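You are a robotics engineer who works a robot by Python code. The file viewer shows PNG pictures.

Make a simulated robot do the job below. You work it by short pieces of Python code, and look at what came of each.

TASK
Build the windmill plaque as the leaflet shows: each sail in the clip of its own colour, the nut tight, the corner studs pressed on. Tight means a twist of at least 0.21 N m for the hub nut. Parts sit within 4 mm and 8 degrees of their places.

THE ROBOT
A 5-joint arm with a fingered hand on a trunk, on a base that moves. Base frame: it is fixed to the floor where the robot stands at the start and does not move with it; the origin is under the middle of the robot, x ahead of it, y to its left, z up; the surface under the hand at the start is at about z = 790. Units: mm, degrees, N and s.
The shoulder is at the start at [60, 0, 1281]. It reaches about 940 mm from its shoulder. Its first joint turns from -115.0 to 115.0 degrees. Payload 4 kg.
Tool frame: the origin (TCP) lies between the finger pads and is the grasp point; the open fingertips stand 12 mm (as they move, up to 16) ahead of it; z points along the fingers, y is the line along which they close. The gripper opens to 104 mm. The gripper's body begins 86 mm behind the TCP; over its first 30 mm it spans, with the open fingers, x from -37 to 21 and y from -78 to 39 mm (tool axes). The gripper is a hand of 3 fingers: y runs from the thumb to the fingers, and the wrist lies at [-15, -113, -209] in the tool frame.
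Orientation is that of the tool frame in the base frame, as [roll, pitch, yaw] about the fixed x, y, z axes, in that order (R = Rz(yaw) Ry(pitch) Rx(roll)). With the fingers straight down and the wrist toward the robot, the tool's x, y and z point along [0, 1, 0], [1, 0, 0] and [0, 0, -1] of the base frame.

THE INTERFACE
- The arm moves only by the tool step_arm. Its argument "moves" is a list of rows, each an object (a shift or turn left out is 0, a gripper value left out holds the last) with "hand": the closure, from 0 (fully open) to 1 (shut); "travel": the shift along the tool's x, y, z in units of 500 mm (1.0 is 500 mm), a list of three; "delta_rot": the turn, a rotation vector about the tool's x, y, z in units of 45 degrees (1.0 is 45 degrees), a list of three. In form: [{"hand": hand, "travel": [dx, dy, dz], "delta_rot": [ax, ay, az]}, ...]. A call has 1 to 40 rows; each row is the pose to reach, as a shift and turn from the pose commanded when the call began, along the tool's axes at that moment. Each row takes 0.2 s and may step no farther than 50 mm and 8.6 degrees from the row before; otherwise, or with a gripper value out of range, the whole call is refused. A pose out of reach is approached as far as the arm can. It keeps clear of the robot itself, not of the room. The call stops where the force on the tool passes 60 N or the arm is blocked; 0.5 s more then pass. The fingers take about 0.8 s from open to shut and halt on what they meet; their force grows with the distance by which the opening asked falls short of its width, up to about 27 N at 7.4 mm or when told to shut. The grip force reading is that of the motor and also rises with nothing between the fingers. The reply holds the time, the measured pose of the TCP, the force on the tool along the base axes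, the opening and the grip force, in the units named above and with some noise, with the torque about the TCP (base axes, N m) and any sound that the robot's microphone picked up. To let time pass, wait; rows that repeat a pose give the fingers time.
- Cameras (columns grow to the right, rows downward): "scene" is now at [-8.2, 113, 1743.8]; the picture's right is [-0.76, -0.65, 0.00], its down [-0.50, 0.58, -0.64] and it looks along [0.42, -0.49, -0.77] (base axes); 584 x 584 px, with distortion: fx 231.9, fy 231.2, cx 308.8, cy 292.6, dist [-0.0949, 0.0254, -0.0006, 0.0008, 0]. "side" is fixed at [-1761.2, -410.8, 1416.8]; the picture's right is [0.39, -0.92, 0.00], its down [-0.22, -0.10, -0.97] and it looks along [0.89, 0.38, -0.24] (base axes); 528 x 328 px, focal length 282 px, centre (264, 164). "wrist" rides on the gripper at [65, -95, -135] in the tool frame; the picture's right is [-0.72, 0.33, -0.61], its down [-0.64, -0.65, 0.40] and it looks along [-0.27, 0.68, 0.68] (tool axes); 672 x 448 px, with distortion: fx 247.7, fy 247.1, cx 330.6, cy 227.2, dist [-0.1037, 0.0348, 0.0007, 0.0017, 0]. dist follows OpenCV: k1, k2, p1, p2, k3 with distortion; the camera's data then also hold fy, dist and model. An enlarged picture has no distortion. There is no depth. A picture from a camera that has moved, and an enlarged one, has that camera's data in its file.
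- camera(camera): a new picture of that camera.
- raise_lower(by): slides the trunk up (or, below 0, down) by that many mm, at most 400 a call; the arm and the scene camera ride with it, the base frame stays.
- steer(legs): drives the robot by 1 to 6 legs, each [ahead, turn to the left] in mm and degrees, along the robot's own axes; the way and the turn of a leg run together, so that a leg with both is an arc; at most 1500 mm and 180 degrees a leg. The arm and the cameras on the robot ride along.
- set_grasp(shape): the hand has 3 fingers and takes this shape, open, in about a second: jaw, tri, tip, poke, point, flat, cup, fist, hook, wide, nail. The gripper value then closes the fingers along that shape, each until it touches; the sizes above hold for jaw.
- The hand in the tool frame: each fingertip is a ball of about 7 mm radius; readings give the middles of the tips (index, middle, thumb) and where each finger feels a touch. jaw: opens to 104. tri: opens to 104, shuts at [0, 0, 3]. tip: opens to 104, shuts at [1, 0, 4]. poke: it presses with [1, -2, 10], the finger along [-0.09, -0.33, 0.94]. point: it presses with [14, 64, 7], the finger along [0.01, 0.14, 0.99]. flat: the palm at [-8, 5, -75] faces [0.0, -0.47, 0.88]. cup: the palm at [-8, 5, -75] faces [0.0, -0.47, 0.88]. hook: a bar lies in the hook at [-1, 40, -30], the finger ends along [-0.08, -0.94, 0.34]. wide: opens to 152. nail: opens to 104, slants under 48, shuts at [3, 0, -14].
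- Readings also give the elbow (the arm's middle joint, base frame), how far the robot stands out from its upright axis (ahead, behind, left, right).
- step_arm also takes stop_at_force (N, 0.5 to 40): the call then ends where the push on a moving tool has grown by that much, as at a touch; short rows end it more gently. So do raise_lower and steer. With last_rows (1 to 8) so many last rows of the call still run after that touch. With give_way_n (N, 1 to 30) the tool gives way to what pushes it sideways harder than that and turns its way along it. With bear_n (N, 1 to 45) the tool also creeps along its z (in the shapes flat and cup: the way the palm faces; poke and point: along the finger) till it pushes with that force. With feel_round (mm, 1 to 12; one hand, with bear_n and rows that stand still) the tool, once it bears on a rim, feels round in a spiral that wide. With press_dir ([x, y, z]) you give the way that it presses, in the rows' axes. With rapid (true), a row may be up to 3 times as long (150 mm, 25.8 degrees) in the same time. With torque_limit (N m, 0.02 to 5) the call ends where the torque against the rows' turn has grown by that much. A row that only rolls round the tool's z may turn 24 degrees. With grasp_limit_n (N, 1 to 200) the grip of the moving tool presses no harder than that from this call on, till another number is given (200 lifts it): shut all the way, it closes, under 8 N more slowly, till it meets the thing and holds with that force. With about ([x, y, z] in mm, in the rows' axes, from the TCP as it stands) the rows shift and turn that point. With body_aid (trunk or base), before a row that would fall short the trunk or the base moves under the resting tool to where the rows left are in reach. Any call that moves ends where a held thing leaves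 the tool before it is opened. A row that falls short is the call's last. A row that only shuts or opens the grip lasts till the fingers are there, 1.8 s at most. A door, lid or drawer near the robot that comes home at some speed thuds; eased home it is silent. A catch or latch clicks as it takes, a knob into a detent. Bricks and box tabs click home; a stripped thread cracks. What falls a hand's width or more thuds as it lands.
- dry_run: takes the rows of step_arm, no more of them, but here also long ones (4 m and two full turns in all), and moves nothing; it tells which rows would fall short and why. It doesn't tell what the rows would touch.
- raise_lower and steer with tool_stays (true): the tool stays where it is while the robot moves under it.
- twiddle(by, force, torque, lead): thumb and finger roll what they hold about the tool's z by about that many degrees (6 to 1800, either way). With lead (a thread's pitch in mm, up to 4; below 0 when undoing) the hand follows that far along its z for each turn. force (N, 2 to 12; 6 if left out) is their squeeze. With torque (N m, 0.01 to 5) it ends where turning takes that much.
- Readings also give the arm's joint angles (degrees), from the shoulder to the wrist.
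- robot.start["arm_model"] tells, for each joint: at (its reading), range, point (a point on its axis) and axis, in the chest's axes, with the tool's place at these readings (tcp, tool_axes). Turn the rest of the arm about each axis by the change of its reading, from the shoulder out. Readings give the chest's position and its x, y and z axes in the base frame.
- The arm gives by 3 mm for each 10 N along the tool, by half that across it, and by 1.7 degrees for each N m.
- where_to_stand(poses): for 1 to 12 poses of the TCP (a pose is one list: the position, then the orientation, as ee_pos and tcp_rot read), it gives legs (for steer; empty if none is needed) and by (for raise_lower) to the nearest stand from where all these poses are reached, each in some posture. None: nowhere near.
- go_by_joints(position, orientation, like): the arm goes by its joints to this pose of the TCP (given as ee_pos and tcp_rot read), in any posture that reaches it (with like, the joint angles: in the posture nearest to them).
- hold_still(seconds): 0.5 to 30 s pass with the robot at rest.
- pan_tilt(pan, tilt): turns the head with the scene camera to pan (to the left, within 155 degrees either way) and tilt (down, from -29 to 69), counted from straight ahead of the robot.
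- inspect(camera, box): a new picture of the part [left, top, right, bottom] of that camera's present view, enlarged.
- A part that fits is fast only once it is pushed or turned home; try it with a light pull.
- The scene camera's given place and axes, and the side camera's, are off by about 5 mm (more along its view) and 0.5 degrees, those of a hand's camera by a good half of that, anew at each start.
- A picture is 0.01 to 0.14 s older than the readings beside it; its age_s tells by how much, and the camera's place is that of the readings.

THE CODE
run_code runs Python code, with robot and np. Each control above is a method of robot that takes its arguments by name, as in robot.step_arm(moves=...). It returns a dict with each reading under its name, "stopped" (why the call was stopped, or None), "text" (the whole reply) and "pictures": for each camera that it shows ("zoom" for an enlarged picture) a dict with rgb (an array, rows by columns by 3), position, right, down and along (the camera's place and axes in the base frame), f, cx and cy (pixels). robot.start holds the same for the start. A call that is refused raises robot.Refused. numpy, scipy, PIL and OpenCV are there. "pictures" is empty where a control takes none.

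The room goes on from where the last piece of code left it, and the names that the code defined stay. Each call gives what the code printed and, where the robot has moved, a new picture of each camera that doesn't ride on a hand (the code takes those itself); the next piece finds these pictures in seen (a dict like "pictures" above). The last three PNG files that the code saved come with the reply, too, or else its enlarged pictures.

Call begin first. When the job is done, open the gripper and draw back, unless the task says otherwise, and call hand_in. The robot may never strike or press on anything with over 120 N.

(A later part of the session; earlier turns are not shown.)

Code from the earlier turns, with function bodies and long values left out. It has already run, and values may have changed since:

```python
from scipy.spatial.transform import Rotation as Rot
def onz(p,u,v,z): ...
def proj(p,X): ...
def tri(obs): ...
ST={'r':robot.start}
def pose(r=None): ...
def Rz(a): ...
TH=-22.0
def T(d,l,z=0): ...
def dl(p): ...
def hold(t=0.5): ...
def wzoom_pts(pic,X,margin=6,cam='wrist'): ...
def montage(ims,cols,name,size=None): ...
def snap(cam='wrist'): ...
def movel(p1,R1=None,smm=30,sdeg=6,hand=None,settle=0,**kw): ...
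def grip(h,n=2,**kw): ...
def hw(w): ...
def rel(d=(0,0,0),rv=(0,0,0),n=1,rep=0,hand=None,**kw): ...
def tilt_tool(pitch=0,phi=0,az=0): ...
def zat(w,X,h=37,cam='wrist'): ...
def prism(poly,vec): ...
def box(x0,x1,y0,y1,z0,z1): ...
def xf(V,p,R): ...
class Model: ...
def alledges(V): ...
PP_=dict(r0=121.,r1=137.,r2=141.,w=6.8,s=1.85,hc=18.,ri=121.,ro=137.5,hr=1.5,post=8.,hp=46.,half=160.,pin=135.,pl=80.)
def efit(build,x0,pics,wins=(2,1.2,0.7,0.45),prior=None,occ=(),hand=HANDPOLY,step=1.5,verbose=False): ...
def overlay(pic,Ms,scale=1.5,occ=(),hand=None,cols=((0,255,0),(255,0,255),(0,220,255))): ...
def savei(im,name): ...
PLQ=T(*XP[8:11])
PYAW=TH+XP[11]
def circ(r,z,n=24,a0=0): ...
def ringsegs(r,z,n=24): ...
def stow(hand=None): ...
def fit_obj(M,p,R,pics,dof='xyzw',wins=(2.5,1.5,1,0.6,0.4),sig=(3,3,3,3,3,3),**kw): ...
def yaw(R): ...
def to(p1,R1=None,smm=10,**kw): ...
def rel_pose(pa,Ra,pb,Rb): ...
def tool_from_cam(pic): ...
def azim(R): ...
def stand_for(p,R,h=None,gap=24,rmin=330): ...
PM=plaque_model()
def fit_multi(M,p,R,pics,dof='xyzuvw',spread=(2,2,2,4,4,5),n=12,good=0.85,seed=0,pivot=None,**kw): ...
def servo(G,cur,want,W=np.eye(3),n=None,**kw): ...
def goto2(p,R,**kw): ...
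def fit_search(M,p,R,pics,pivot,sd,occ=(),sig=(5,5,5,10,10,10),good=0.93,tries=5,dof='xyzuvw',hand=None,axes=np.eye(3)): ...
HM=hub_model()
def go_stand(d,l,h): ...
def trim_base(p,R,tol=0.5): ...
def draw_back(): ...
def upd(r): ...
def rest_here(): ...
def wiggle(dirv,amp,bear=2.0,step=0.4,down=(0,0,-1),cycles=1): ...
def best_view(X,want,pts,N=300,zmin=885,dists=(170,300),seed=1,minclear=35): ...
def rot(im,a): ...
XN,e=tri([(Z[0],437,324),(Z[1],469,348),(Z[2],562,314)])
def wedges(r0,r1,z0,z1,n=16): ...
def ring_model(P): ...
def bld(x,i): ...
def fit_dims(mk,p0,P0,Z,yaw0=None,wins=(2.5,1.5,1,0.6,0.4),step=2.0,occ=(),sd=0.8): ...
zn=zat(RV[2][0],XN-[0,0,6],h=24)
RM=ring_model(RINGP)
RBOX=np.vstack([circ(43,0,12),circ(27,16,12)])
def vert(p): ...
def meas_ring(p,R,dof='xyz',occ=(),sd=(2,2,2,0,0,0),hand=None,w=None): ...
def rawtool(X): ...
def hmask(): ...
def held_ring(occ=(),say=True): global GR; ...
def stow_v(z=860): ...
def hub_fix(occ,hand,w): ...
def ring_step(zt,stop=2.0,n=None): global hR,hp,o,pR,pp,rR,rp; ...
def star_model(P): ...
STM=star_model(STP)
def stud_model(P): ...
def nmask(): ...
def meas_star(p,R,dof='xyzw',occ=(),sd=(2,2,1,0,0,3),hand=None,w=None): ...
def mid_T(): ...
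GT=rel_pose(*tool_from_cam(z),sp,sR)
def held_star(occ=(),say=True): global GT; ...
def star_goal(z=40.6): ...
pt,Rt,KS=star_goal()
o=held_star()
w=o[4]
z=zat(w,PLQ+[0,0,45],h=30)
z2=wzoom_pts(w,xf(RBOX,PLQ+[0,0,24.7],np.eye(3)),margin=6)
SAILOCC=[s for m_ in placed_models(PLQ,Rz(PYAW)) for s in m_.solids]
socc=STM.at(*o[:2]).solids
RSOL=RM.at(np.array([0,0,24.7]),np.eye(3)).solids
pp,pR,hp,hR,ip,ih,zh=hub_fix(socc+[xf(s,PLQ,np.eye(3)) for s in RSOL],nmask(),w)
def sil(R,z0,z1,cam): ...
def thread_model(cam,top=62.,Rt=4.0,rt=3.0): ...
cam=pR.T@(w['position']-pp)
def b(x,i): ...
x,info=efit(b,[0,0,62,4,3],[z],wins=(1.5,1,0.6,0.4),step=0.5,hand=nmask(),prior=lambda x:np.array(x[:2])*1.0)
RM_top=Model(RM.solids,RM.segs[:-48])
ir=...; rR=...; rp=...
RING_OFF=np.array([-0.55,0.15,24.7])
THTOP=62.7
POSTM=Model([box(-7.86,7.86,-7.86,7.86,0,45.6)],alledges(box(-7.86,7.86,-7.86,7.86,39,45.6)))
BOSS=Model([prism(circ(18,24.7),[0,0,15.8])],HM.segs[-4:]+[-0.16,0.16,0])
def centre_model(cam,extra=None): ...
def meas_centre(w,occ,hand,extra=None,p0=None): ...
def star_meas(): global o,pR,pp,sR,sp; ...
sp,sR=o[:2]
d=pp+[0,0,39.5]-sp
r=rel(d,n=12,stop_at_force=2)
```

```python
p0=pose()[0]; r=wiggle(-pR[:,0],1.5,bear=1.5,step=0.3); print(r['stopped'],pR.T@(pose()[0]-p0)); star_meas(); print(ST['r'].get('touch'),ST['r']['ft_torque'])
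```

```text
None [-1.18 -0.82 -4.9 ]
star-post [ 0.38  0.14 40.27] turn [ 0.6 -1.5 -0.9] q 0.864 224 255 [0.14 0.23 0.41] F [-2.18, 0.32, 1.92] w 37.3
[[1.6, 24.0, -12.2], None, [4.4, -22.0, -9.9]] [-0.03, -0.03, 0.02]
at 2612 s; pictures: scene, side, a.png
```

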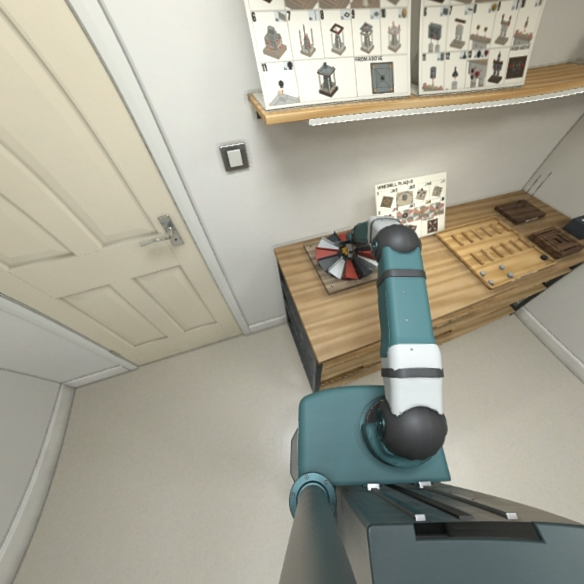

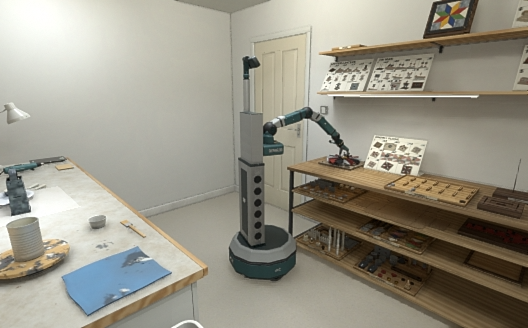

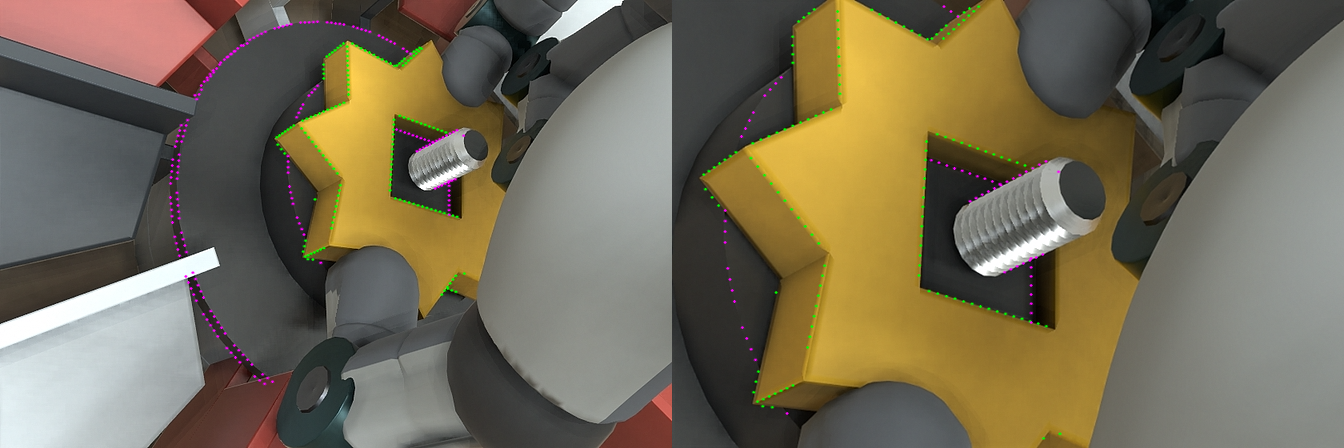

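```python
rel((-0.6,0,1.0)); r=grip(hw(47),n=3); hold(); print(ST['r']['mean force'],ST['r'].get('touch'))
r=rel((0,0,55),n=10,stop_at_force=2); print(r['stopped']); hold(); w=snap()
sp,sR,info,z,w=meas_star(PLQ+[0,0,40.5],Rz(PYAW),dof='xyzuvw',sd=(1,1,1,1,1,1),occ=[xf(s,PLQ,Rz(PYAW)) for s in thread_model(np.array([100,0,0]),THTOP).solids+POSTM.solids],w=w)
pp,pR,ip,z1,z2,M=meas_centre(w,STM.at(sp,sR).solids,nmask()); STAR_OFF=rel_pose(pp,pR,sp,sR)
print(STAR_OFF[0],Rot.from_matrix(STAR_OFF[1]).as_rotvec(degrees=True),info['q'],ip)
montage([overlay(z2,[STM.at(sp,sR),M.at(pp,pR)],1,SAILOCC,nmask()),z1['rgb']],2,'a.png')
```

```text
[0.09, 0.36, 0.31] [[-1.6, 48.8, -14.1], None, None]
None
[ 0.23  0.37 40.26] [-0.28 -0.22  0.03] 0.946 {'n': 409, 'N': 443, 'inl': 386, 'med': 0.049, 'sd': array([0.08, 0.11, 0.23])}
at 2618 s; pictures: scene, side, a.png
```

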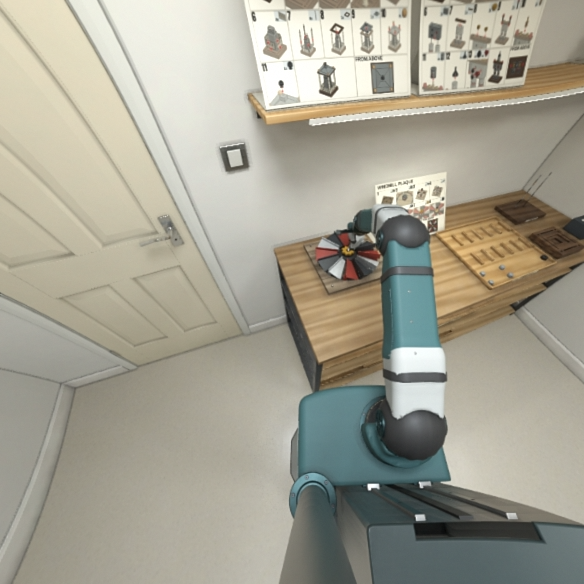

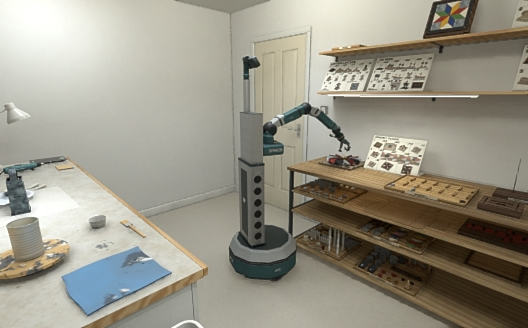

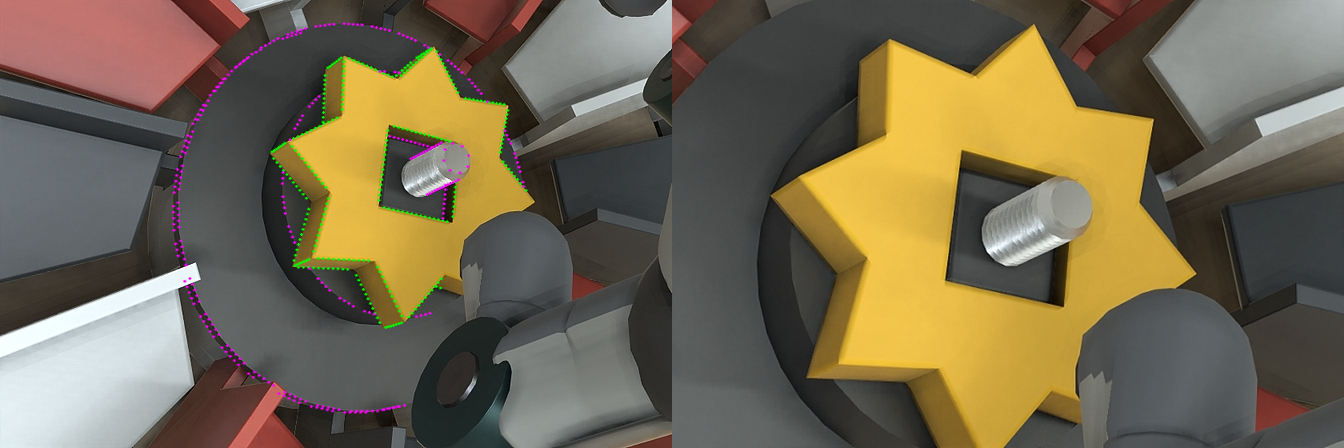

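```python
from scipy.ndimage import map_coordinates
cam=w['position']-pp; a0=np.arctan2(cam[1],cam[0]); zz=np.arange(47.5,61,0.05); g=z1['rgb'].astype(float).mean(2)
for da in (-0.5,0,0.5):
    X=pp+np.c_[np.full(len(zz),4*np.cos(a0+da)),np.full(len(zz),4*np.sin(a0+da)),zz]; u=proj(z1,X); v=map_coordinates(g,[u[:,1],u[:,0]],order=1); v-=np.polyval(np.polyfit(zz,v,4),zz)
    ps=np.arange(0.7,3,0.01); A=[abs(np.sum(v*np.exp(2j*np.pi*zz/p))) for p in ps]; k=np.argmax(A); print('pitch',ps[k],round(A[k]/len(zz),1),np.degrees(np.angle(np.sum(v*np.exp(2j*np.pi*zz/ps[k])))).round())
zt=zat(w,pp+[0,0,56],h=13)
def nut_model(P):
    R,H,rh,c=P; up=np.array([0,0,H]); O=circ(R,0,12)
    segs=[(O[i]+u,O[(i+1)%12]+u) for i in range(12) for u in (up*0+[0,0,c],up-[0,0,c])]+ringsegs(rh,H,12)
    return Model([prism(circ(R,c,12),[0,0,H-2*c])],segs)
zn0=zn; u=[(297,143),(288,222),(310,318),(375,372),(442,331),(480,218),(462,117),(394,76)]
print([ (np.linalg.norm((onz(zn,*p,XN[2]-1)-XN)[:2]).round(1), np.degrees(np.arctan2(*(onz(zn,*p,XN[2]-1)-XN)[1::-1])).round()) for p in u])
savei(zt['rgb'],'a.png')
```

```text
pitch 1.2400000000000004 3.8 -62.0
pitch 1.2400000000000004 4.4 -65.0
pitch 1.2300000000000004 2.2 -11.0
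[(np.float64(15.4), np.float64(56.0)), (np.float64(13.7), np.float64(87.0)), (np.float64(13.4), np.float64(131.0)), (np.float64(15.2), np.float64(180.0)), (np.float64(16.0), np.float64(-139.0)), (np.float64(16.7), np.float64(-91.0)), (np.float64(17.1), np.float64(-51.0)), (np.float64(15.4), np.float64(-6.0))]
at 2618 s; pictures: a.png
```

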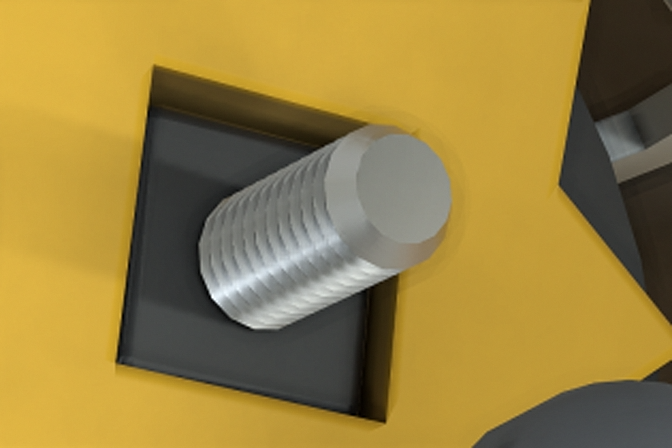

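```python
draw_back(); stow(); upd(robot.set_grasp(shape='tip')); grip(hw(40),n=3)
go_stand(-100,-690,-5)
XN0=T(397,-753,796)
pts=np.array([T(d,l,z) for d in (338,425) for l in (-725,-785) for z in (796,812)])
NV=[]
for dz,ph,pi_ in ((95,0,0),(100,-35,0),(100,25,25)):
    p=XN0+[0,0,dz]; goto2(p,tilt_tool(pi_,ph,TH),minclear=15); hold(); w=snap(); NV.append((w,wzoom_pts(w,pts,margin=4),zat(w,XN0+[0,0,7],h=26))); print(ST['r']['joint angles'])
montage([v[1]['rgb'] for v in NV],2,'a.png'); montage([v[2]['rgb'] for v in NV],2,'b.png')
```

```text
base [-100.3 -688.3   -6.7] [-351.8, -601.0, -28.7] [-350.8, -600.6, 1144.4] t 2644.6
[2.8, 27.5, 0.0, 135.2, 0.0, -19.5, -0.2]
[-1.5, 28.5, 0.0, 143.1, 0.0, -40.6, -48.8]
Traceback (most recent call last):
  File "code186", line 7, in <module>
    p=XN0+[0,0,dz]; goto2(p,tilt_tool(pi_,ph,TH),minclear=15); hold(); w=snap(); NV.append((w,wzoom_pts(w,pts,margin=4),zat(w,XN0+[0,0,7],h=26))); print(ST['r']['joint angles'])
                    ~~~~~^^^^^^^^^^^^^^^^^^^^^^^^^^^^^^^^^^^^
  File "code48", line 5, in goto2
    R=feas(p,R); q,ep,er=ik0(p,R,chest()); return goto(p,R,q0=q,settle=0,**kw)
                                                  ~~~~^^^^^^^^^^^^^^^^^^^^^^^^
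  File "code16", line 25, in goto
    assert ep<1 and er<0.6,('IK',ep,er,q)
           ^^^^^^^^^^^^^^^
AssertionError: ('IK', np.float64(1.5246479148553982), np.float64(2.1075155932497984), array([  4.7 ,  40.15, 147.  , -71.37,  24.63]))
at 2649 s; pictures: scene, side, 3504_zoom.png, 3508_zoom.png, 3509_zoom.png
```

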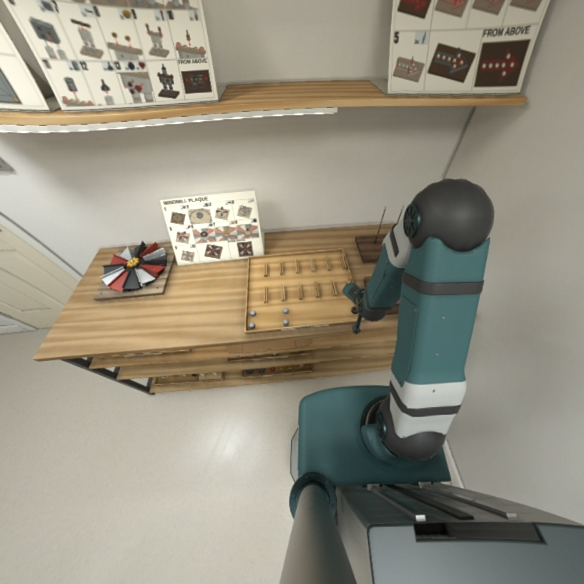

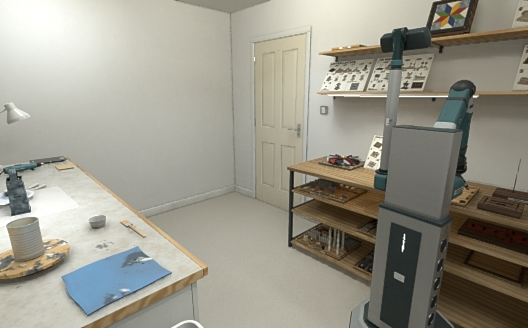

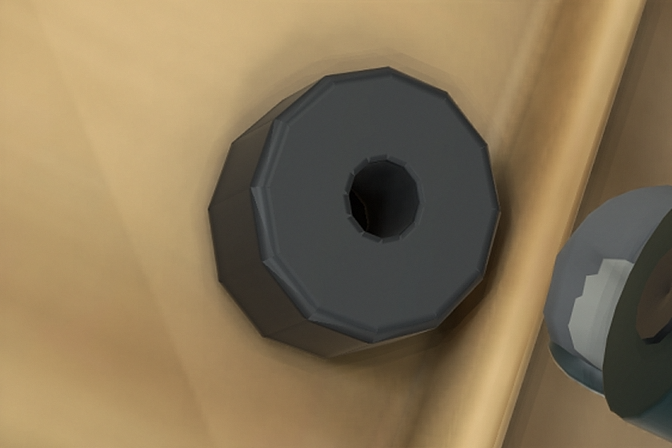

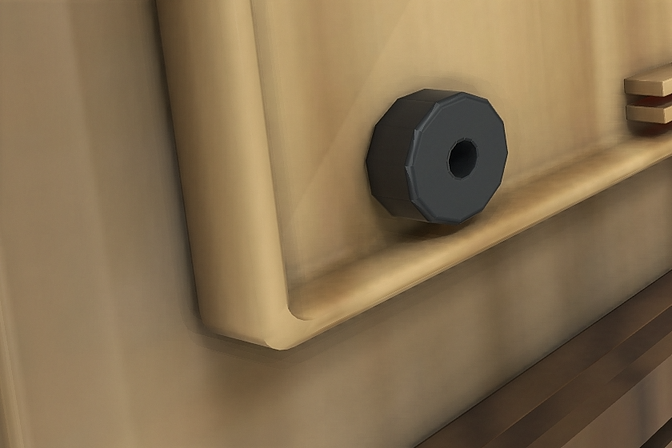

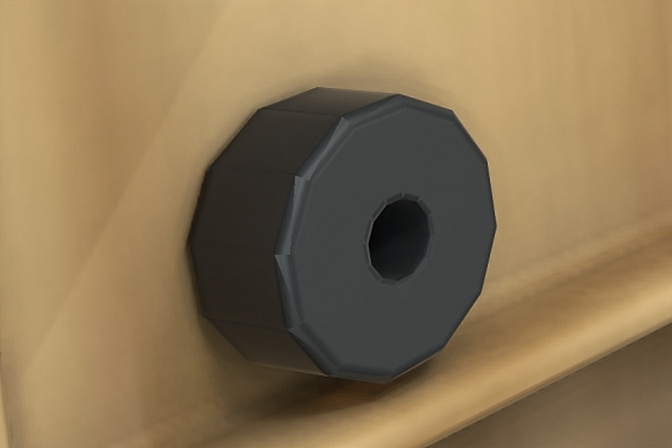

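```python
Z=[NV[0][2],NV[1][2],zn]
XN,e=tri([(Z[0],382,200),(Z[1],400,238),(Z[2],393,218)]); print(dl(XN),e)
vs=[(389,68),(446,93),(486,146),(500,210),(484,279),(437,330),(372,342),(308,315),(265,258),(253,187),(274,120),(326,76)]
P=np.array([onz(Z[0],*v,XN[2]-0.7) for v in vs]); c=P.mean(0); an=np.degrees(np.arctan2(*(P-c)[:,1::-1].T)); print(np.linalg.norm(P-c,axis=1).round(1),(an%30).round(0))
y0=np.degrees(np.angle(np.exp(1j*np.radians(an*12)).mean()))/12
def nut_model(P):
    R,H,rh,c=P; up=np.array([0,0,H]); O=circ(R,0,12)
    segs=[(O[i]+u,O[(i+1)%12]+u) for i in range(12) for u in (np.array([0,0,0.3]),up-[0,0,c])]+ringsegs(rh,H,12)
    return Model([prism(circ(R,0.3,12),[0,0,H-c-0.3])],segs)
x,ims=fit_dims(nut_model,np.r_[c[:2],XN[2]-14],[15.2,14,4.1,0.6],Z,yaw0=y0,step=0.7,wins=(2,1.2,0.7,0.4))
NUTP=x[4:8].copy(); NUT0=(x[:3].copy(),Rz(x[3]))
v=NV[1][1]
for u,zq in (((288,310),811),((245,0),811),((275,200),811),((270,345),811),((672,140),811),((500,218),811),((290,290),795.6)): print(u,dl(onz(v,*u,zq)))
montage(ims+[NV[0][1]['rgb']],2,'a.png')
```

```text
[ 398.   -754.12  810.12] [0.19, 0.12, 0.13]
[15.2 15.2 15.1 15.3 15.5 15.7 15.4 15.1 15.1 15.2 15.4 15.4] [27. 27. 27. 28. 27. 27. 27. 26. 26. 27. 28. 27.]
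[ 397.99 -754.37  796.7 ] 18.6 [15.5  13.39  4.38  0.95] {'n': 521, 'N': 522, 'inl': 474, 'med': 0.046} [ 0.5 -0.3 -0.9 -0.   0.  -0.  -0.1  0.5  0.3]
(288, 310) [ 351.61 -769.8   811.  ]
(245, 0) [ 351.27 -710.87  811.  ]
(275, 200) [ 351.91 -748.28  811.  ]
(270, 345) [ 347.36 -774.72  811.  ]
(672, 140) [ 482.01 -773.32  811.  ]
(500, 218) [ 406.78 -771.74  811.  ]
(290, 290) [ 362.9  -773.23  795.6 ]
at 2649 s; pictures: a.png
```

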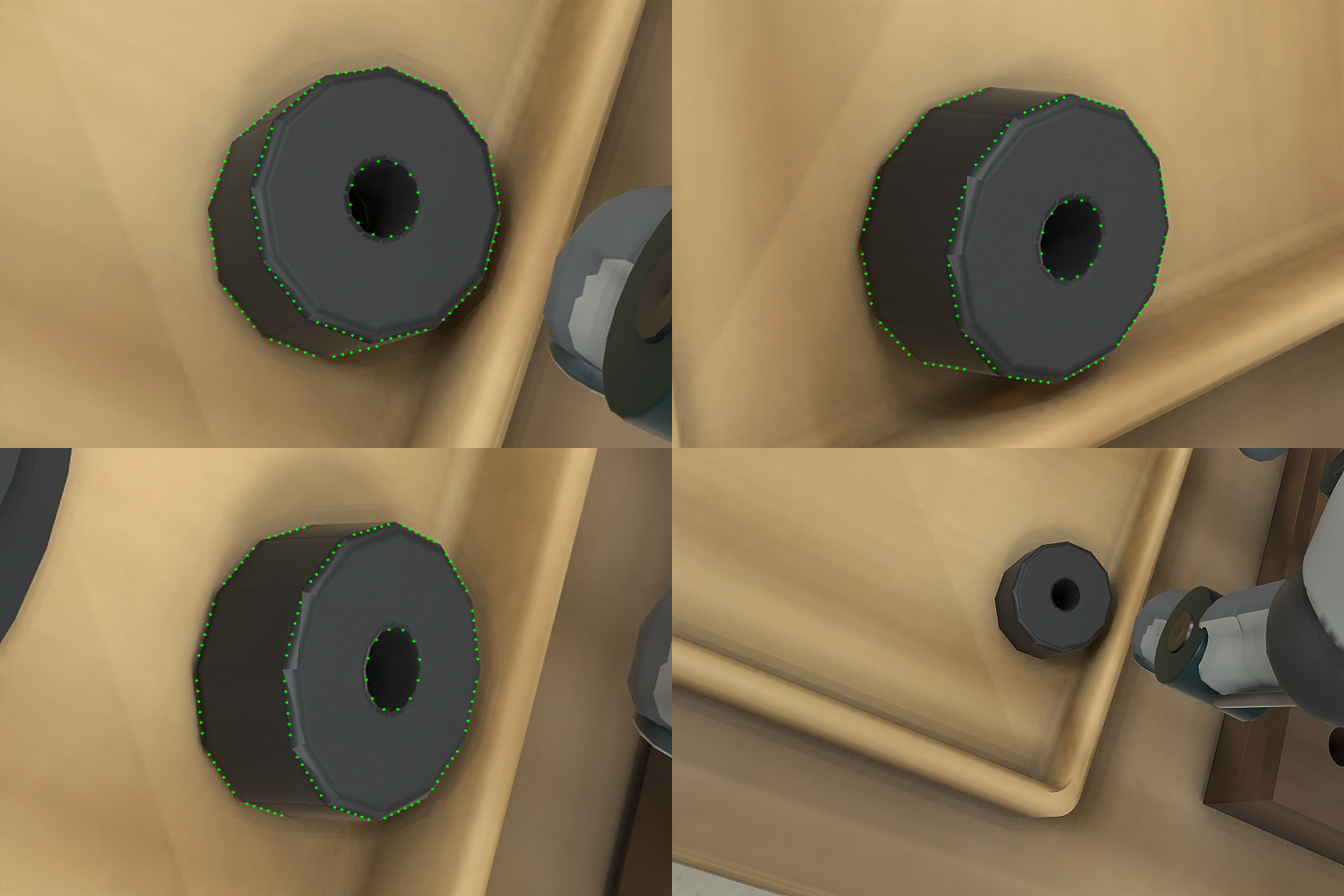

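```python
NM=nut_model(NUTP); NBOX=np.vstack([circ(16,0,12),circ(16,14,12)])
def anymask(): return nmask() if ST['r']['shape']=='nail' else hmask()
def meas_nut(p,R,dof='xyzw',occ=(),sd=(2,2,1,0,0,4),w=None):
    if w is None: hold(); w=snap()
    z=wzoom_pts(w,xf(NBOX,p,R),margin=7)
    p1,R1,info=fit_search(NM,p,R,[z],p+R@[0,0,7],sd,occ,dof=dof,good=0.85,hand=anymask(),tries=4)
    return p1,R1,info,z,w
p=XN0+[0,0,100]; goto2(p,vert(p),minclear=15); grip(hw(39),n=3)
go_stand(-100,-770,0)
np_,nR=NUT0; np_=np.r_[np_[:2],795.8]
p=np_+[0,0,80]; goto2(p,vert(p),minclear=15); p=np_+[0,0,40]; to(p,vert(p),smm=12); print(azim(pose()[1])-TH)
np_,nR,info,z,w=meas_nut(np_,nR); print(dl(np_),yaw(nR)-TH,info['q'])
for k in (20,12):
    p,R=tool_from_cam(z); r=rel(np_+[0,0,k]-(p+R@mid_T()),n=6,stop_at_force=1.5); np_,nR,info,z,w=meas_nut(np_,nR,sd=(1,1,1,0,0,1))
    p,R=tool_from_cam(z); print(info['q'],'nut-mid',R.T@(np_-p)-mid_T(),r['stopped'],ST['r']['mean force'],ST['r'].get('touch'))
montage([overlay(z,NM.at(np_,nR),1,(),anymask()),zat(w,np_,h=70)['rgb']],2,'a.png')
```

```text
base [-100.2 -770.2   -1.7] [-380.5, -676.0, -23.7] [-381.4, -676.6, 1144.5] t 2662.2
0.3033444350658172
[ 399.49 -754.16  794.37] 19.007874120635346 1.0
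1.0 nut-mid [ 0.09  0.23 20.21] None [0.05, 0.25, 0.2] None
0.935 nut-mid [-0.62 -0.2  10.55] None [0.28, -0.19, -0.1] None
at 2670 s; pictures: scene, side, a.png
```

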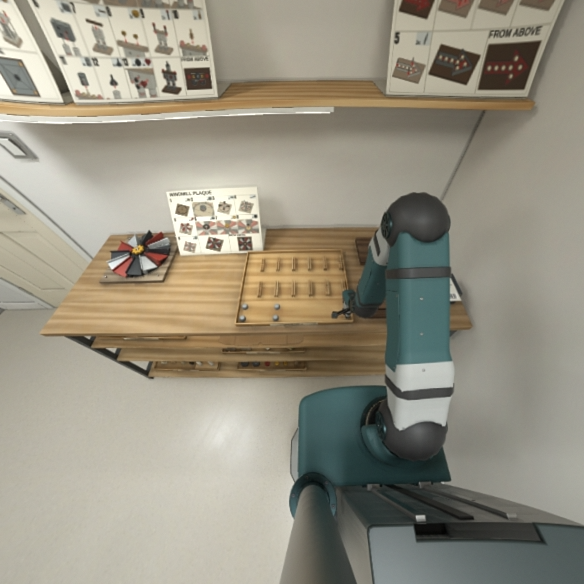

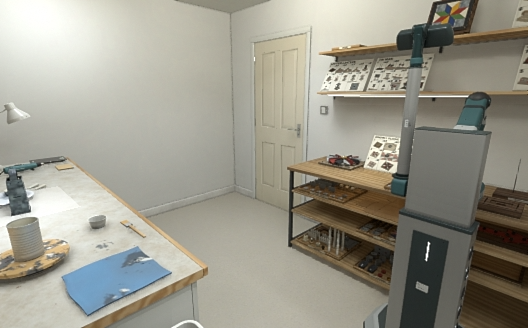

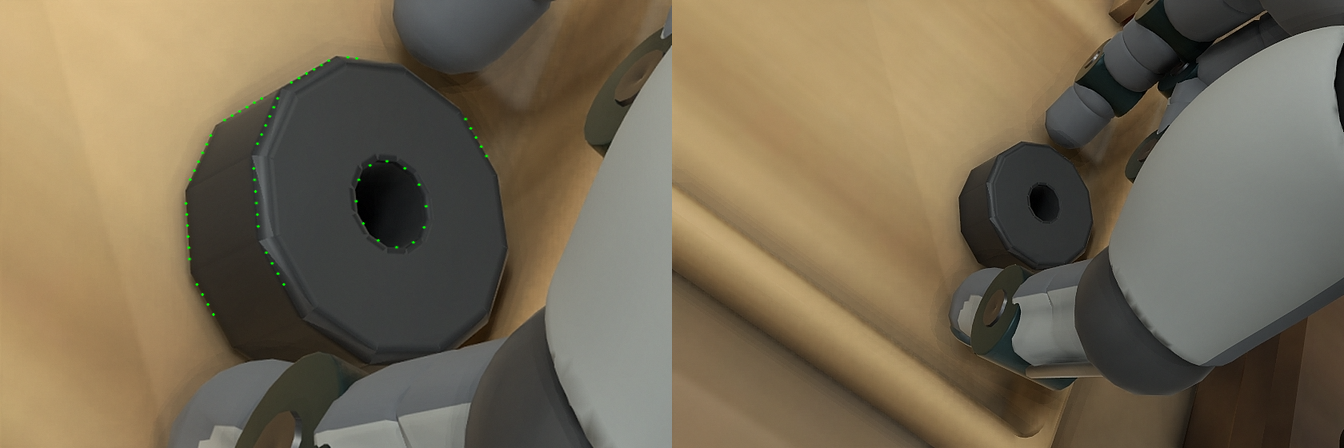

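```python
r=rel((0,0,-4),n=8,stop_at_force=1.2); hold(); print(r['stopped'],ST['r']['mean force'],ST['r'].get('touch'))
if ST['r']['mean force'][2]>0.7: rel((0,0,0.4))
r=grip(1.0,n=4,grasp_limit_n=7); hold(); r=ST['r']; print(r['mean force'],r['width'],r['gripper_force'],r['fingertips'],r.get('touch'))
np_,nR,info,z,w=meas_nut(np_,nR,sd=(1,1,1,0,0,4)); GN=rel_pose(*tool_from_cam(z),np_,nR); print(info['q'],GN[0],GN[0]-mid_T())
def held_nut(occ=(),say=True,sd=(1,1,1,3,3,3)):
    global GN
    hold(); w=snap(); p,R=tool_from_cam(w)
    a,b,info,z,w=meas_nut(p+R@GN[0],R@GN[1],dof='xyzuvw',occ=occ,sd=sd,w=w)
    if info['q']>0.7: GN=rel_pose(p,R,a,b)
    if say: print('nut q',info['q'],'in tool',GN[0],'axis',GN[1][:,2].round(3),'tilt',np.degrees(b[:2,2]).round(1),'yaw-az',round((yaw(b)-azim(R))%30,1),'w',ST['r']['width'],'gf',ST['r']['gripper_force'],'F',ST['r']['mean force'],ST['r'].get('touch'))
    return a,b,info,z,w
rel((0,0,5),n=3); o=held_nut(); savei(overlay(o[3],NM.at(*o[:2]),1,(),anymask()),'a.png')
```

```text
stopped in row 7: the force on the tool changed by as much as was asked; the commanded pose now lies on the row's line, as far along as the tool got [0.48, -0.23, 0.8] [[3.0, 28.3, 12.0], None, None]
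[-0.39, 0.2, 0.62] 23.3 6.9 [[0.3, 17.1, 3.6], [-8.5, -3.3, -58.4], [0.0, -21.8, 3.0]] [[0.2, 13.3, 3.9], None, [0.0, -16.0, 2.6]]
0.917 [-1.02 -1.79 12.25] [-1.17  0.56  8.95]
nut q 0.917 in tool [-0.94 -1.83 12.64] axis [-0.02  0.02 -1.  ] tilt [ 0.8 -1.7] yaw-az 19.3 w 23.5 gf 7.2 F [0.1, 0.17, -0.21] [[0.7, 12.9, 3.8], None, [-0.1, -15.6, 2.0]]
at 2677 s; pictures: scene, side, a.png
```

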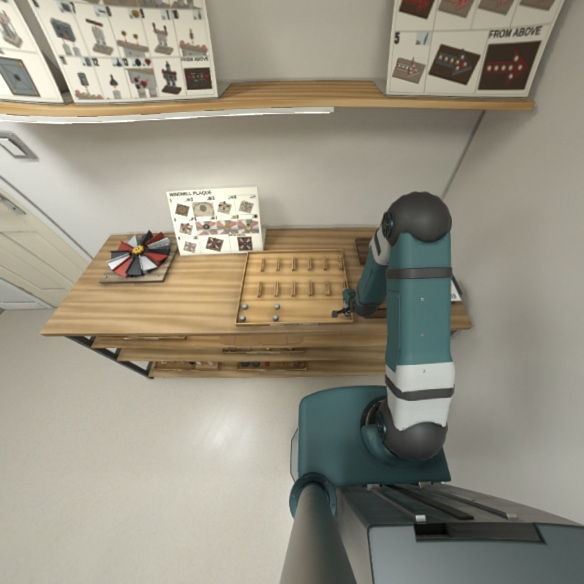

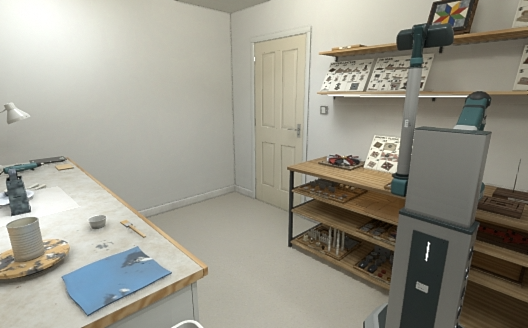

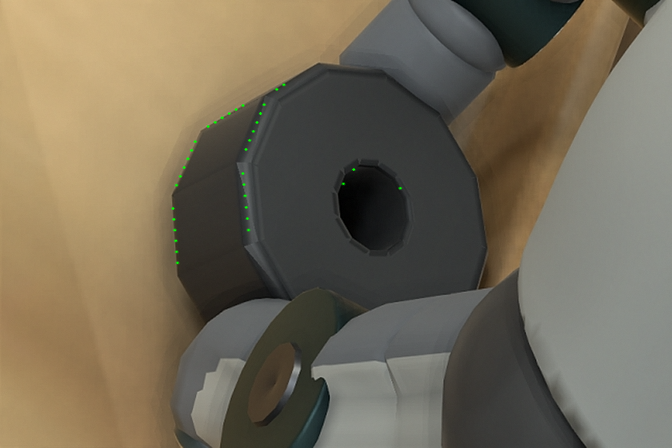

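```python
p=pose()[0]; t=T(412,-600,p[2]+2); movel(t,vert(t),smm=12); o=held_nut()
r=rel((0,0,-10),n=12,stop_at_force=1.2); print(r['stopped']); o=held_nut(); np_,nR=o[:2]; nR=Rz(yaw(nR))
grip(hw(42),n=3); rel((0,0,35),n=5)
np_,nR,info,z,w=meas_nut(np_,nR); print(dl(np_),(yaw(nR)-TH)%30,info['q'])
montage([overlay(z,NM.at(np_,nR),1,(),anymask()),w['rgb']],2,'a.png')
```

```text
nut q 0.913 in tool [-1.38 -0.38 14.35] axis [-0.04  0.03 -1.  ] tilt [ 1.7 -2.2] yaw-az 22.8 w 21.5 gf 7.5 F [0.46, -0.06, -0.07] [[0.7, 13.1, 4.4], None, [-1.5, -14.7, 2.1]]
stopped in row 10: the force on the tool changed by as much as was asked; the commanded pose now lies on the row's line, as far along as the tool got
nut q 0.87 in tool [-1.05 -0.18 14.8 ] axis [-0.05  0.06 -1.  ] tilt [ 3.2 -3. ] yaw-az 21.4 w 23.7 gf 7.3 F [-0.12, -0.12, 0.29] [[1.0, 14.0, 4.5], None, [-0.3, -14.2, 2.8]]
[ 411.54 -601.08  795.05] 9.131678145888259 1.0
at 2687 s; pictures: scene, side, a.png
```

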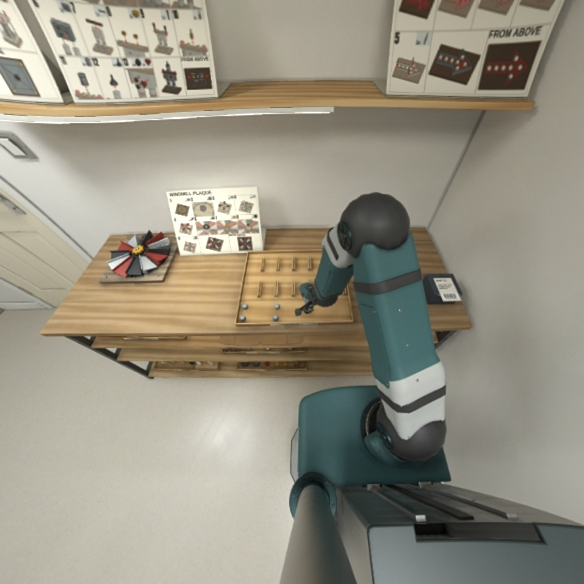

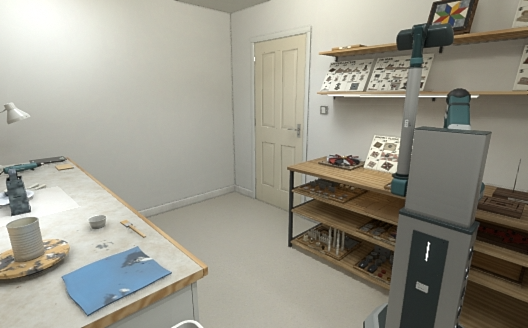

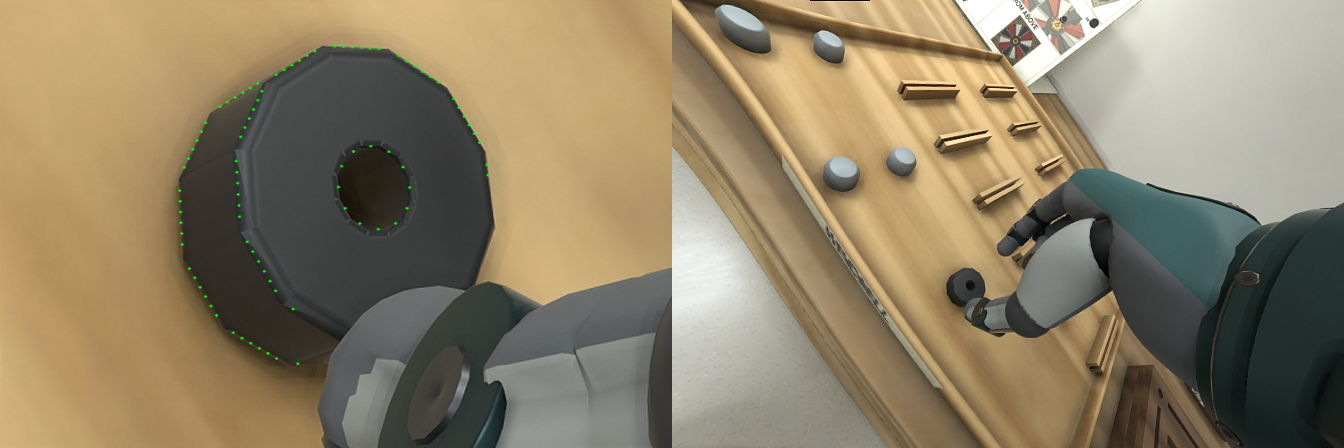

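```python
stow(); upd(robot.set_grasp(shape='nail')); grip(hw(40),n=3)
pt=np_+[0,0,-7]; Rt=tilt_tool(0,0,TH-35.9); st=stand_for(pt,Rt); print(st); go_stand(*st[:3]); trim_base(pt,Rt,tol=1.5)
def nail_down(meas,op,oR,ks=(20,11)):
    p=op+[0,0,70]; goto2(p,vert(p),minclear=15); p=op+[0,0,25]; to(p,vert(p),smm=15)
    op,oR,info,z,w=meas(op,oR); print(dl(op),info['q'])
    for k in ks:
        p,R=tool_from_cam(z); r=rel(op+[0,0,k]-(p+R@mid_T()),n=6,stop_at_force=1.5); op,oR,info,z,w=meas(op,oR,sd=(1,1,1,0,0,1))
        p,R=tool_from_cam(z); print(info['q'],'obj-mid',R.T@(op-p)-mid_T(),r['stopped'],ST['r']['mean force'],ST['r'].get('touch'))
    return op,oR,z
def nail_shut(wd,lim=5):
    r=upd(robot.step_arm(moves=[{'hand':hw(wd)}]*6,bear_n=3)); print(r['contact_force'],r.get('touch'))
    r=upd(robot.step_arm(moves=[{'hand':1.0}]*3,bear_n=3,grasp_limit_n=lim)); hold(); r=ST['r']; print(r['mean force'],r['width'],r['gripper_force'],r['fingertips'],r.get('touch'))
np_,nR,z=nail_down(meas_nut,np_,nR)
nail_shut(40)
np_,nR,info,z,w=meas_nut(np_,nR,sd=(1,1,1,0,0,4)); GN=rel_pose(*tool_from_cam(z),np_,nR); print(info['q'],GN[0],GN[0]-mid_T(),(yaw(nR)-TH)%30)
savei(overlay(z,NM.at(np_,nR),1,(),anymask()),'a.png')
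```

```text
(np.float64(-12.896515464531923), np.float64(-332.78696343460007), np.float64(-20.0), np.float64(330.0))
base [ -12.7 -329.5  -20.8] [-131.7, -306.6, -42.5] [-135.2, -300.8, 1142.8] t 2705.9
yaw err 0.25
[ 409.75 -601.51  796.27] 0.953
0.922 obj-mid [ 0.73 -0.64 20.35] None [0.29, 0.23, -0.03] None
0.922 obj-mid [ 0.02  0.46 11.19] None [-0.48, -0.13, -0.05] None
[-0.6, 0.1, 2.7] [[4.7, 23.4, -6.6], None, None]
[0.1, -0.77, 2.49] 24.9 5.0 [[3.5, 18.9, -14.1], [-9.4, -4.4, -54.5], [3.1, -20.7, -15.6]] [[1.6, 14.4, -10.1], None, [4.0, -14.2, -13.9]]
0.871 [ 1.57 -0.98 -7.44] [-1.73 -0.08  7.41] 6.9500238780744255
at 2717 s; pictures: scene, side, a.png
```

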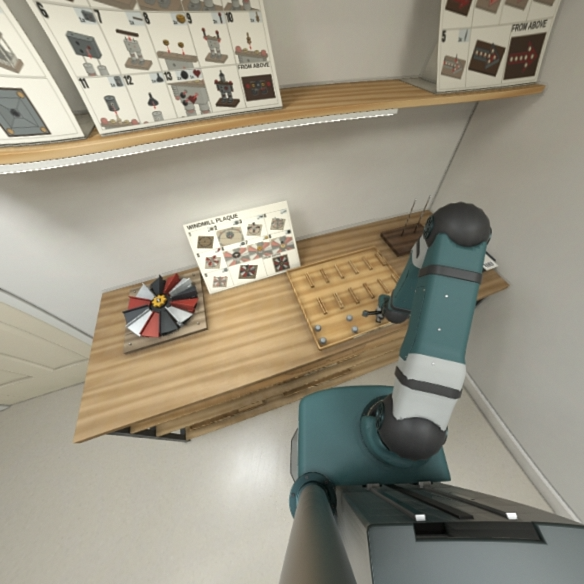

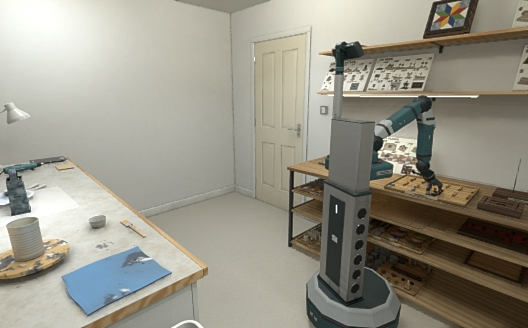

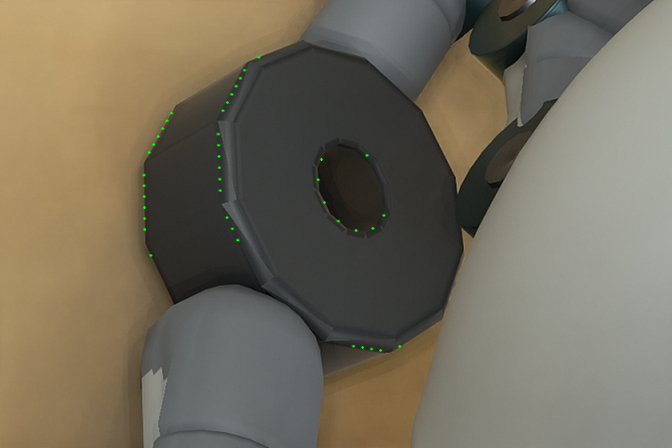

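```python
def tmask():
    f=np.array(ST['r']['fingertips']); t=rawtool(f[2])[0]
    if ST['r']['shape']=='nail': return np.array([t+(-14,0),t+(-11,-11),t+(2,-15),t+(13,-8),t+(16,6),(352,t[1]+4),(358,268),(366,250),(380,225),(400,160),(672,160),(672,448),(290,448),t+(-28,40),t+(-26,22)])
    return np.array([t+(-15,0),t+(-10,-12),t+(8,-17),t+(30,-16),(352,t[1]-20),(356,262),(366,245),(400,160),(672,160),(672,448),(330,448),t+(15,30),t+(-15,16)])
def anymask(): return tmask()
def nut_model(P):
    R,H,rh,c=P; up=np.array([0,0,H]); O=circ(R,0,12)
    segs=[(O[i]+u,O[(i+1)%12]+u) for i in range(12) for u in (np.array([0,0,0.3]),up-[0,0,c])]+ringsegs(rh,H,8)
    return Model([prism(circ(R,0.3,12),[0,0,H-c-0.3])],segs)
rel((0,0,1.5)); o=held_nut(); ims=[overlay(o[3],NM.at(*o[:2]),1,(),anymask())]; y0=yaw(o[1]); p0=o[0]
r=upd(robot.twiddle(by=20,force=5)); print(r['text'])
a,b,info,z,w=meas_nut(p0-[0,0,1.5],Rz(y0-15),sd=(2,2,1,0,0,8)); print(info['q'],pose()[1].T@(a-p0),yaw(b)-y0)
ims.append(overlay(z,NM.at(a,b),1,(),anymask())); montage(ims,2,'a.png')
```

```text
nut q 0.921 in tool [ 1.4  -0.58 -6.85] axis [-0.03  0.02 -1.  ] tilt [-0.7 -2.1] yaw-az 14.0 w 24.2 gf 5.2 F [-0.16, -0.03, -0.08] [[1.7, 14.2, -11.9], None, [3.7, -14.3, -14.4]]
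time_s: 2722.7
ee_pos: [155.3, -711.0, 790.2]
tcp_rot: [-179.8, -0.1, 31.7]
contact_force: [-0.2, 0.2, -1.4]
ft_torque: [0.02, 0.01, -0.02]
width: 31.8
gripper_force: 0.1
shape: nail
fingertips: [[7.6, 23.4, -13.4], [-8.8, -3.1, -49.5], [-2.9, -23.5, -15.1]]
joint angles: [15.5, 46.2, 0.0, 130.2, 0.0, -33.3, 0.1]
elbow: [50.4, -571.8, 1352.3]
trunk travel left (down, up): [-656.0, 334.0]
robot x, y, heading: [-131.7, -306.6, -42.5]
stands out: [558.0, 286.0, 326.0, 326.0]
chest position: [-134.9, -301.1, 1142.8]
chest axes: [[0.7344, -0.6787, 0.0], [0.6787, 0.7344, 0.0], [0.0, 0.0, 1.0]]
head pan, tilt: [0.0, 55.0]
fingers rolled: 19.0
strokes: 2
0.877 [0.49 0.61 0.86] -28.041226826062633
at 2723 s; pictures: scene, side, a.png
```

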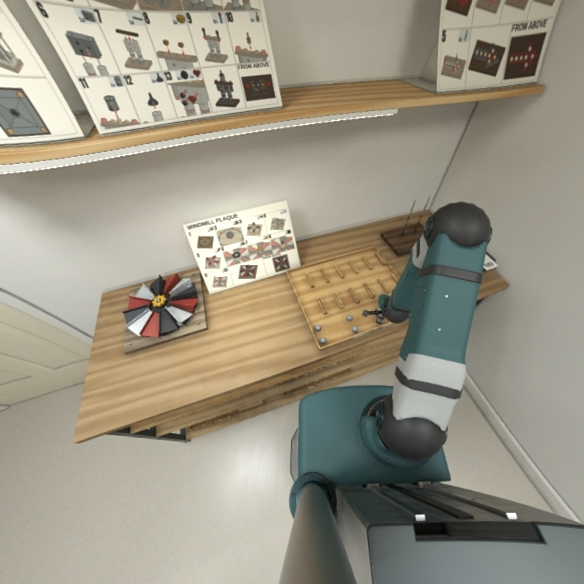

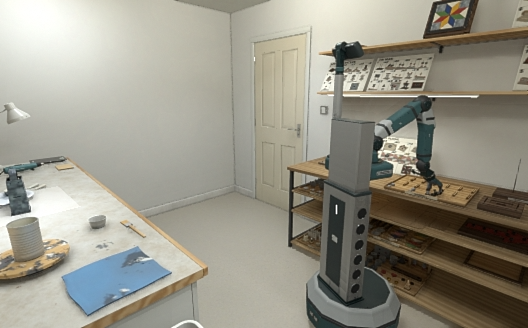

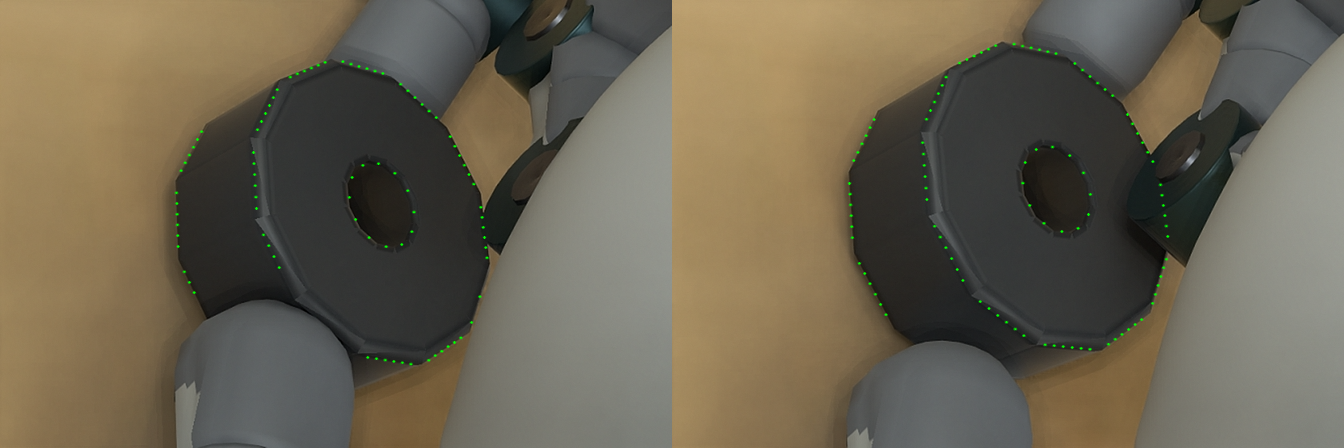

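```python
for by in (8,8,-8):
    y0=yaw(b); p0=a; r=upd(robot.twiddle(by=by,force=5)); 
    a,b,info,z,w=meas_nut(p0,Rz(y0),sd=(1,1,0.5,0,0,8)); print(by,r['fingers rolled'],r['strokes'],r['fingertips'][0],r['fingertips'][2],r['stopped'],info['q'],pose()[1].T@(a-p0),round(yaw(b)-y0,1),r['time_s'])
savei(overlay(z,NM.at(a,b),1,(),anymask()),'a.png')
```

```text
8 5.0 1 [6.8, 24.0, -12.4] [-4.1, -22.9, -15.0] None 0.863 [ 0.34 -0.04 -0.  ] -1.8 2728.2
8 5.0 2 [8.1, 23.7, -12.5] [-3.6, -23.7, -15.3] None 0.877 [ 2.03 -2.29 -0.16] -6.6 2735.7
-8 -8.0 1 [4.2, 23.9, -13.5] [-0.1, -24.1, -14.9] None 0.934 [6.68 1.15 0.06] 12.3 2741.2
at 2742 s; pictures: scene, side, a.png
```

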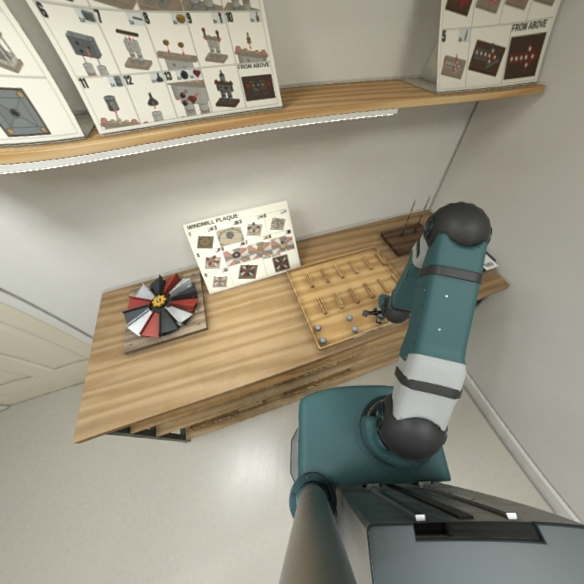

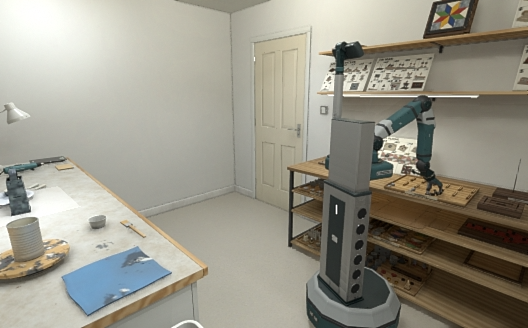

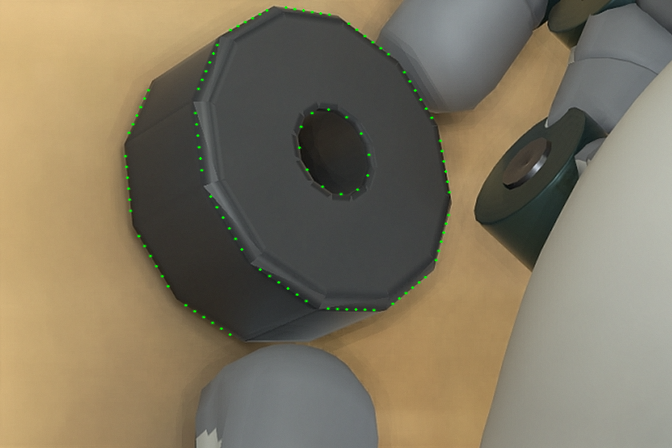

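```python
grip(hw(44),n=3); rel((0,0,25),n=4); upd(robot.set_grasp(shape='nail')); grip(hw(40),n=3); hold(); print(ST['r']['fingertips'])
np_,nR,info,z,w=meas_nut(a,b); print(dl(np_),(yaw(nR)-azim(pose()[1]))%30,info['q'])
for k in (20,11):
    p,R=tool_from_cam(z); r=rel(np_+[0,0,k]-(p+R@(mid_T()+[1.2,0,0])),n=6,stop_at_force=1.5); np_,nR,info,z,w=meas_nut(np_,nR,sd=(1,1,1,0,0,1))
    p,R=tool_from_cam(z); print(info['q'],'obj-mid',R.T@(np_-p)-mid_T(),r['stopped'],ST['r']['mean force'],ST['r'].get('touch'))
nail_shut(40)
np_,nR,info,z,w=meas_nut(np_,nR,sd=(1,1,1,0,0,6)); GN=rel_pose(*tool_from_cam(z),np_,nR); print(info['q'],GN[0],GN[0]-mid_T())
rel((0,0,8),n=2); o=held_nut(); rel((0,0,8),n=2); hold(3); o=held_nut()
savei(overlay(o[3],NM.at(*o[:2]),1,(),anymask()),'a.png')
```

```text
[[1.0, 27.4, -13.9], [-8.8, -4.2, -46.8], [0.3, -27.7, -15.7]]
[ 415.03 -592.73  795.38] 20.023679525945525 0.938
0.959 obj-mid [ 0.91  0.6  20.23] None [0.07, 0.0, -0.06] None
0.897 obj-mid [ 1.77 -0.43 10.36] None [-0.26, -0.01, -0.05] None
[-1.1, -0.5, 2.1] [[4.9, 22.8, -7.4], None, None]
[-0.5, 0.43, 3.51] 25.7 4.8 [[3.0, 19.2, -13.4], [-8.9, -2.4, -55.5], [2.6, -21.3, -14.8]] [[4.8, 14.7, -9.9], None, [3.7, -15.7, -12.8]]
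0.926 [ 5.11 -0.34 -7.45] [2.31 0.71 6.65]
nut q 0.887 in tool [ 4.62 -0.64 -6.66] axis [ 0. -0. -1.] tilt [-0.4 -0.2] yaw-az 20.2 w 25.0 gf 2.5 F [-0.36, 0.07, -0.66] [[4.1, 14.2, -14.3], None, [4.4, -16.7, -15.2]]
nut q 0.887 in tool [ 4.66 -0.66 -6.63] axis [-0. -0. -1.] tilt [-0.4 -0.2] yaw-az 20.3 w 25.0 gf 2.9 F [0.32, -0.12, 0.36] [[3.7, 14.3, -14.1], None, [4.1, -15.7, -14.5]]
at 2762 s; pictures: scene, side, a.png
```

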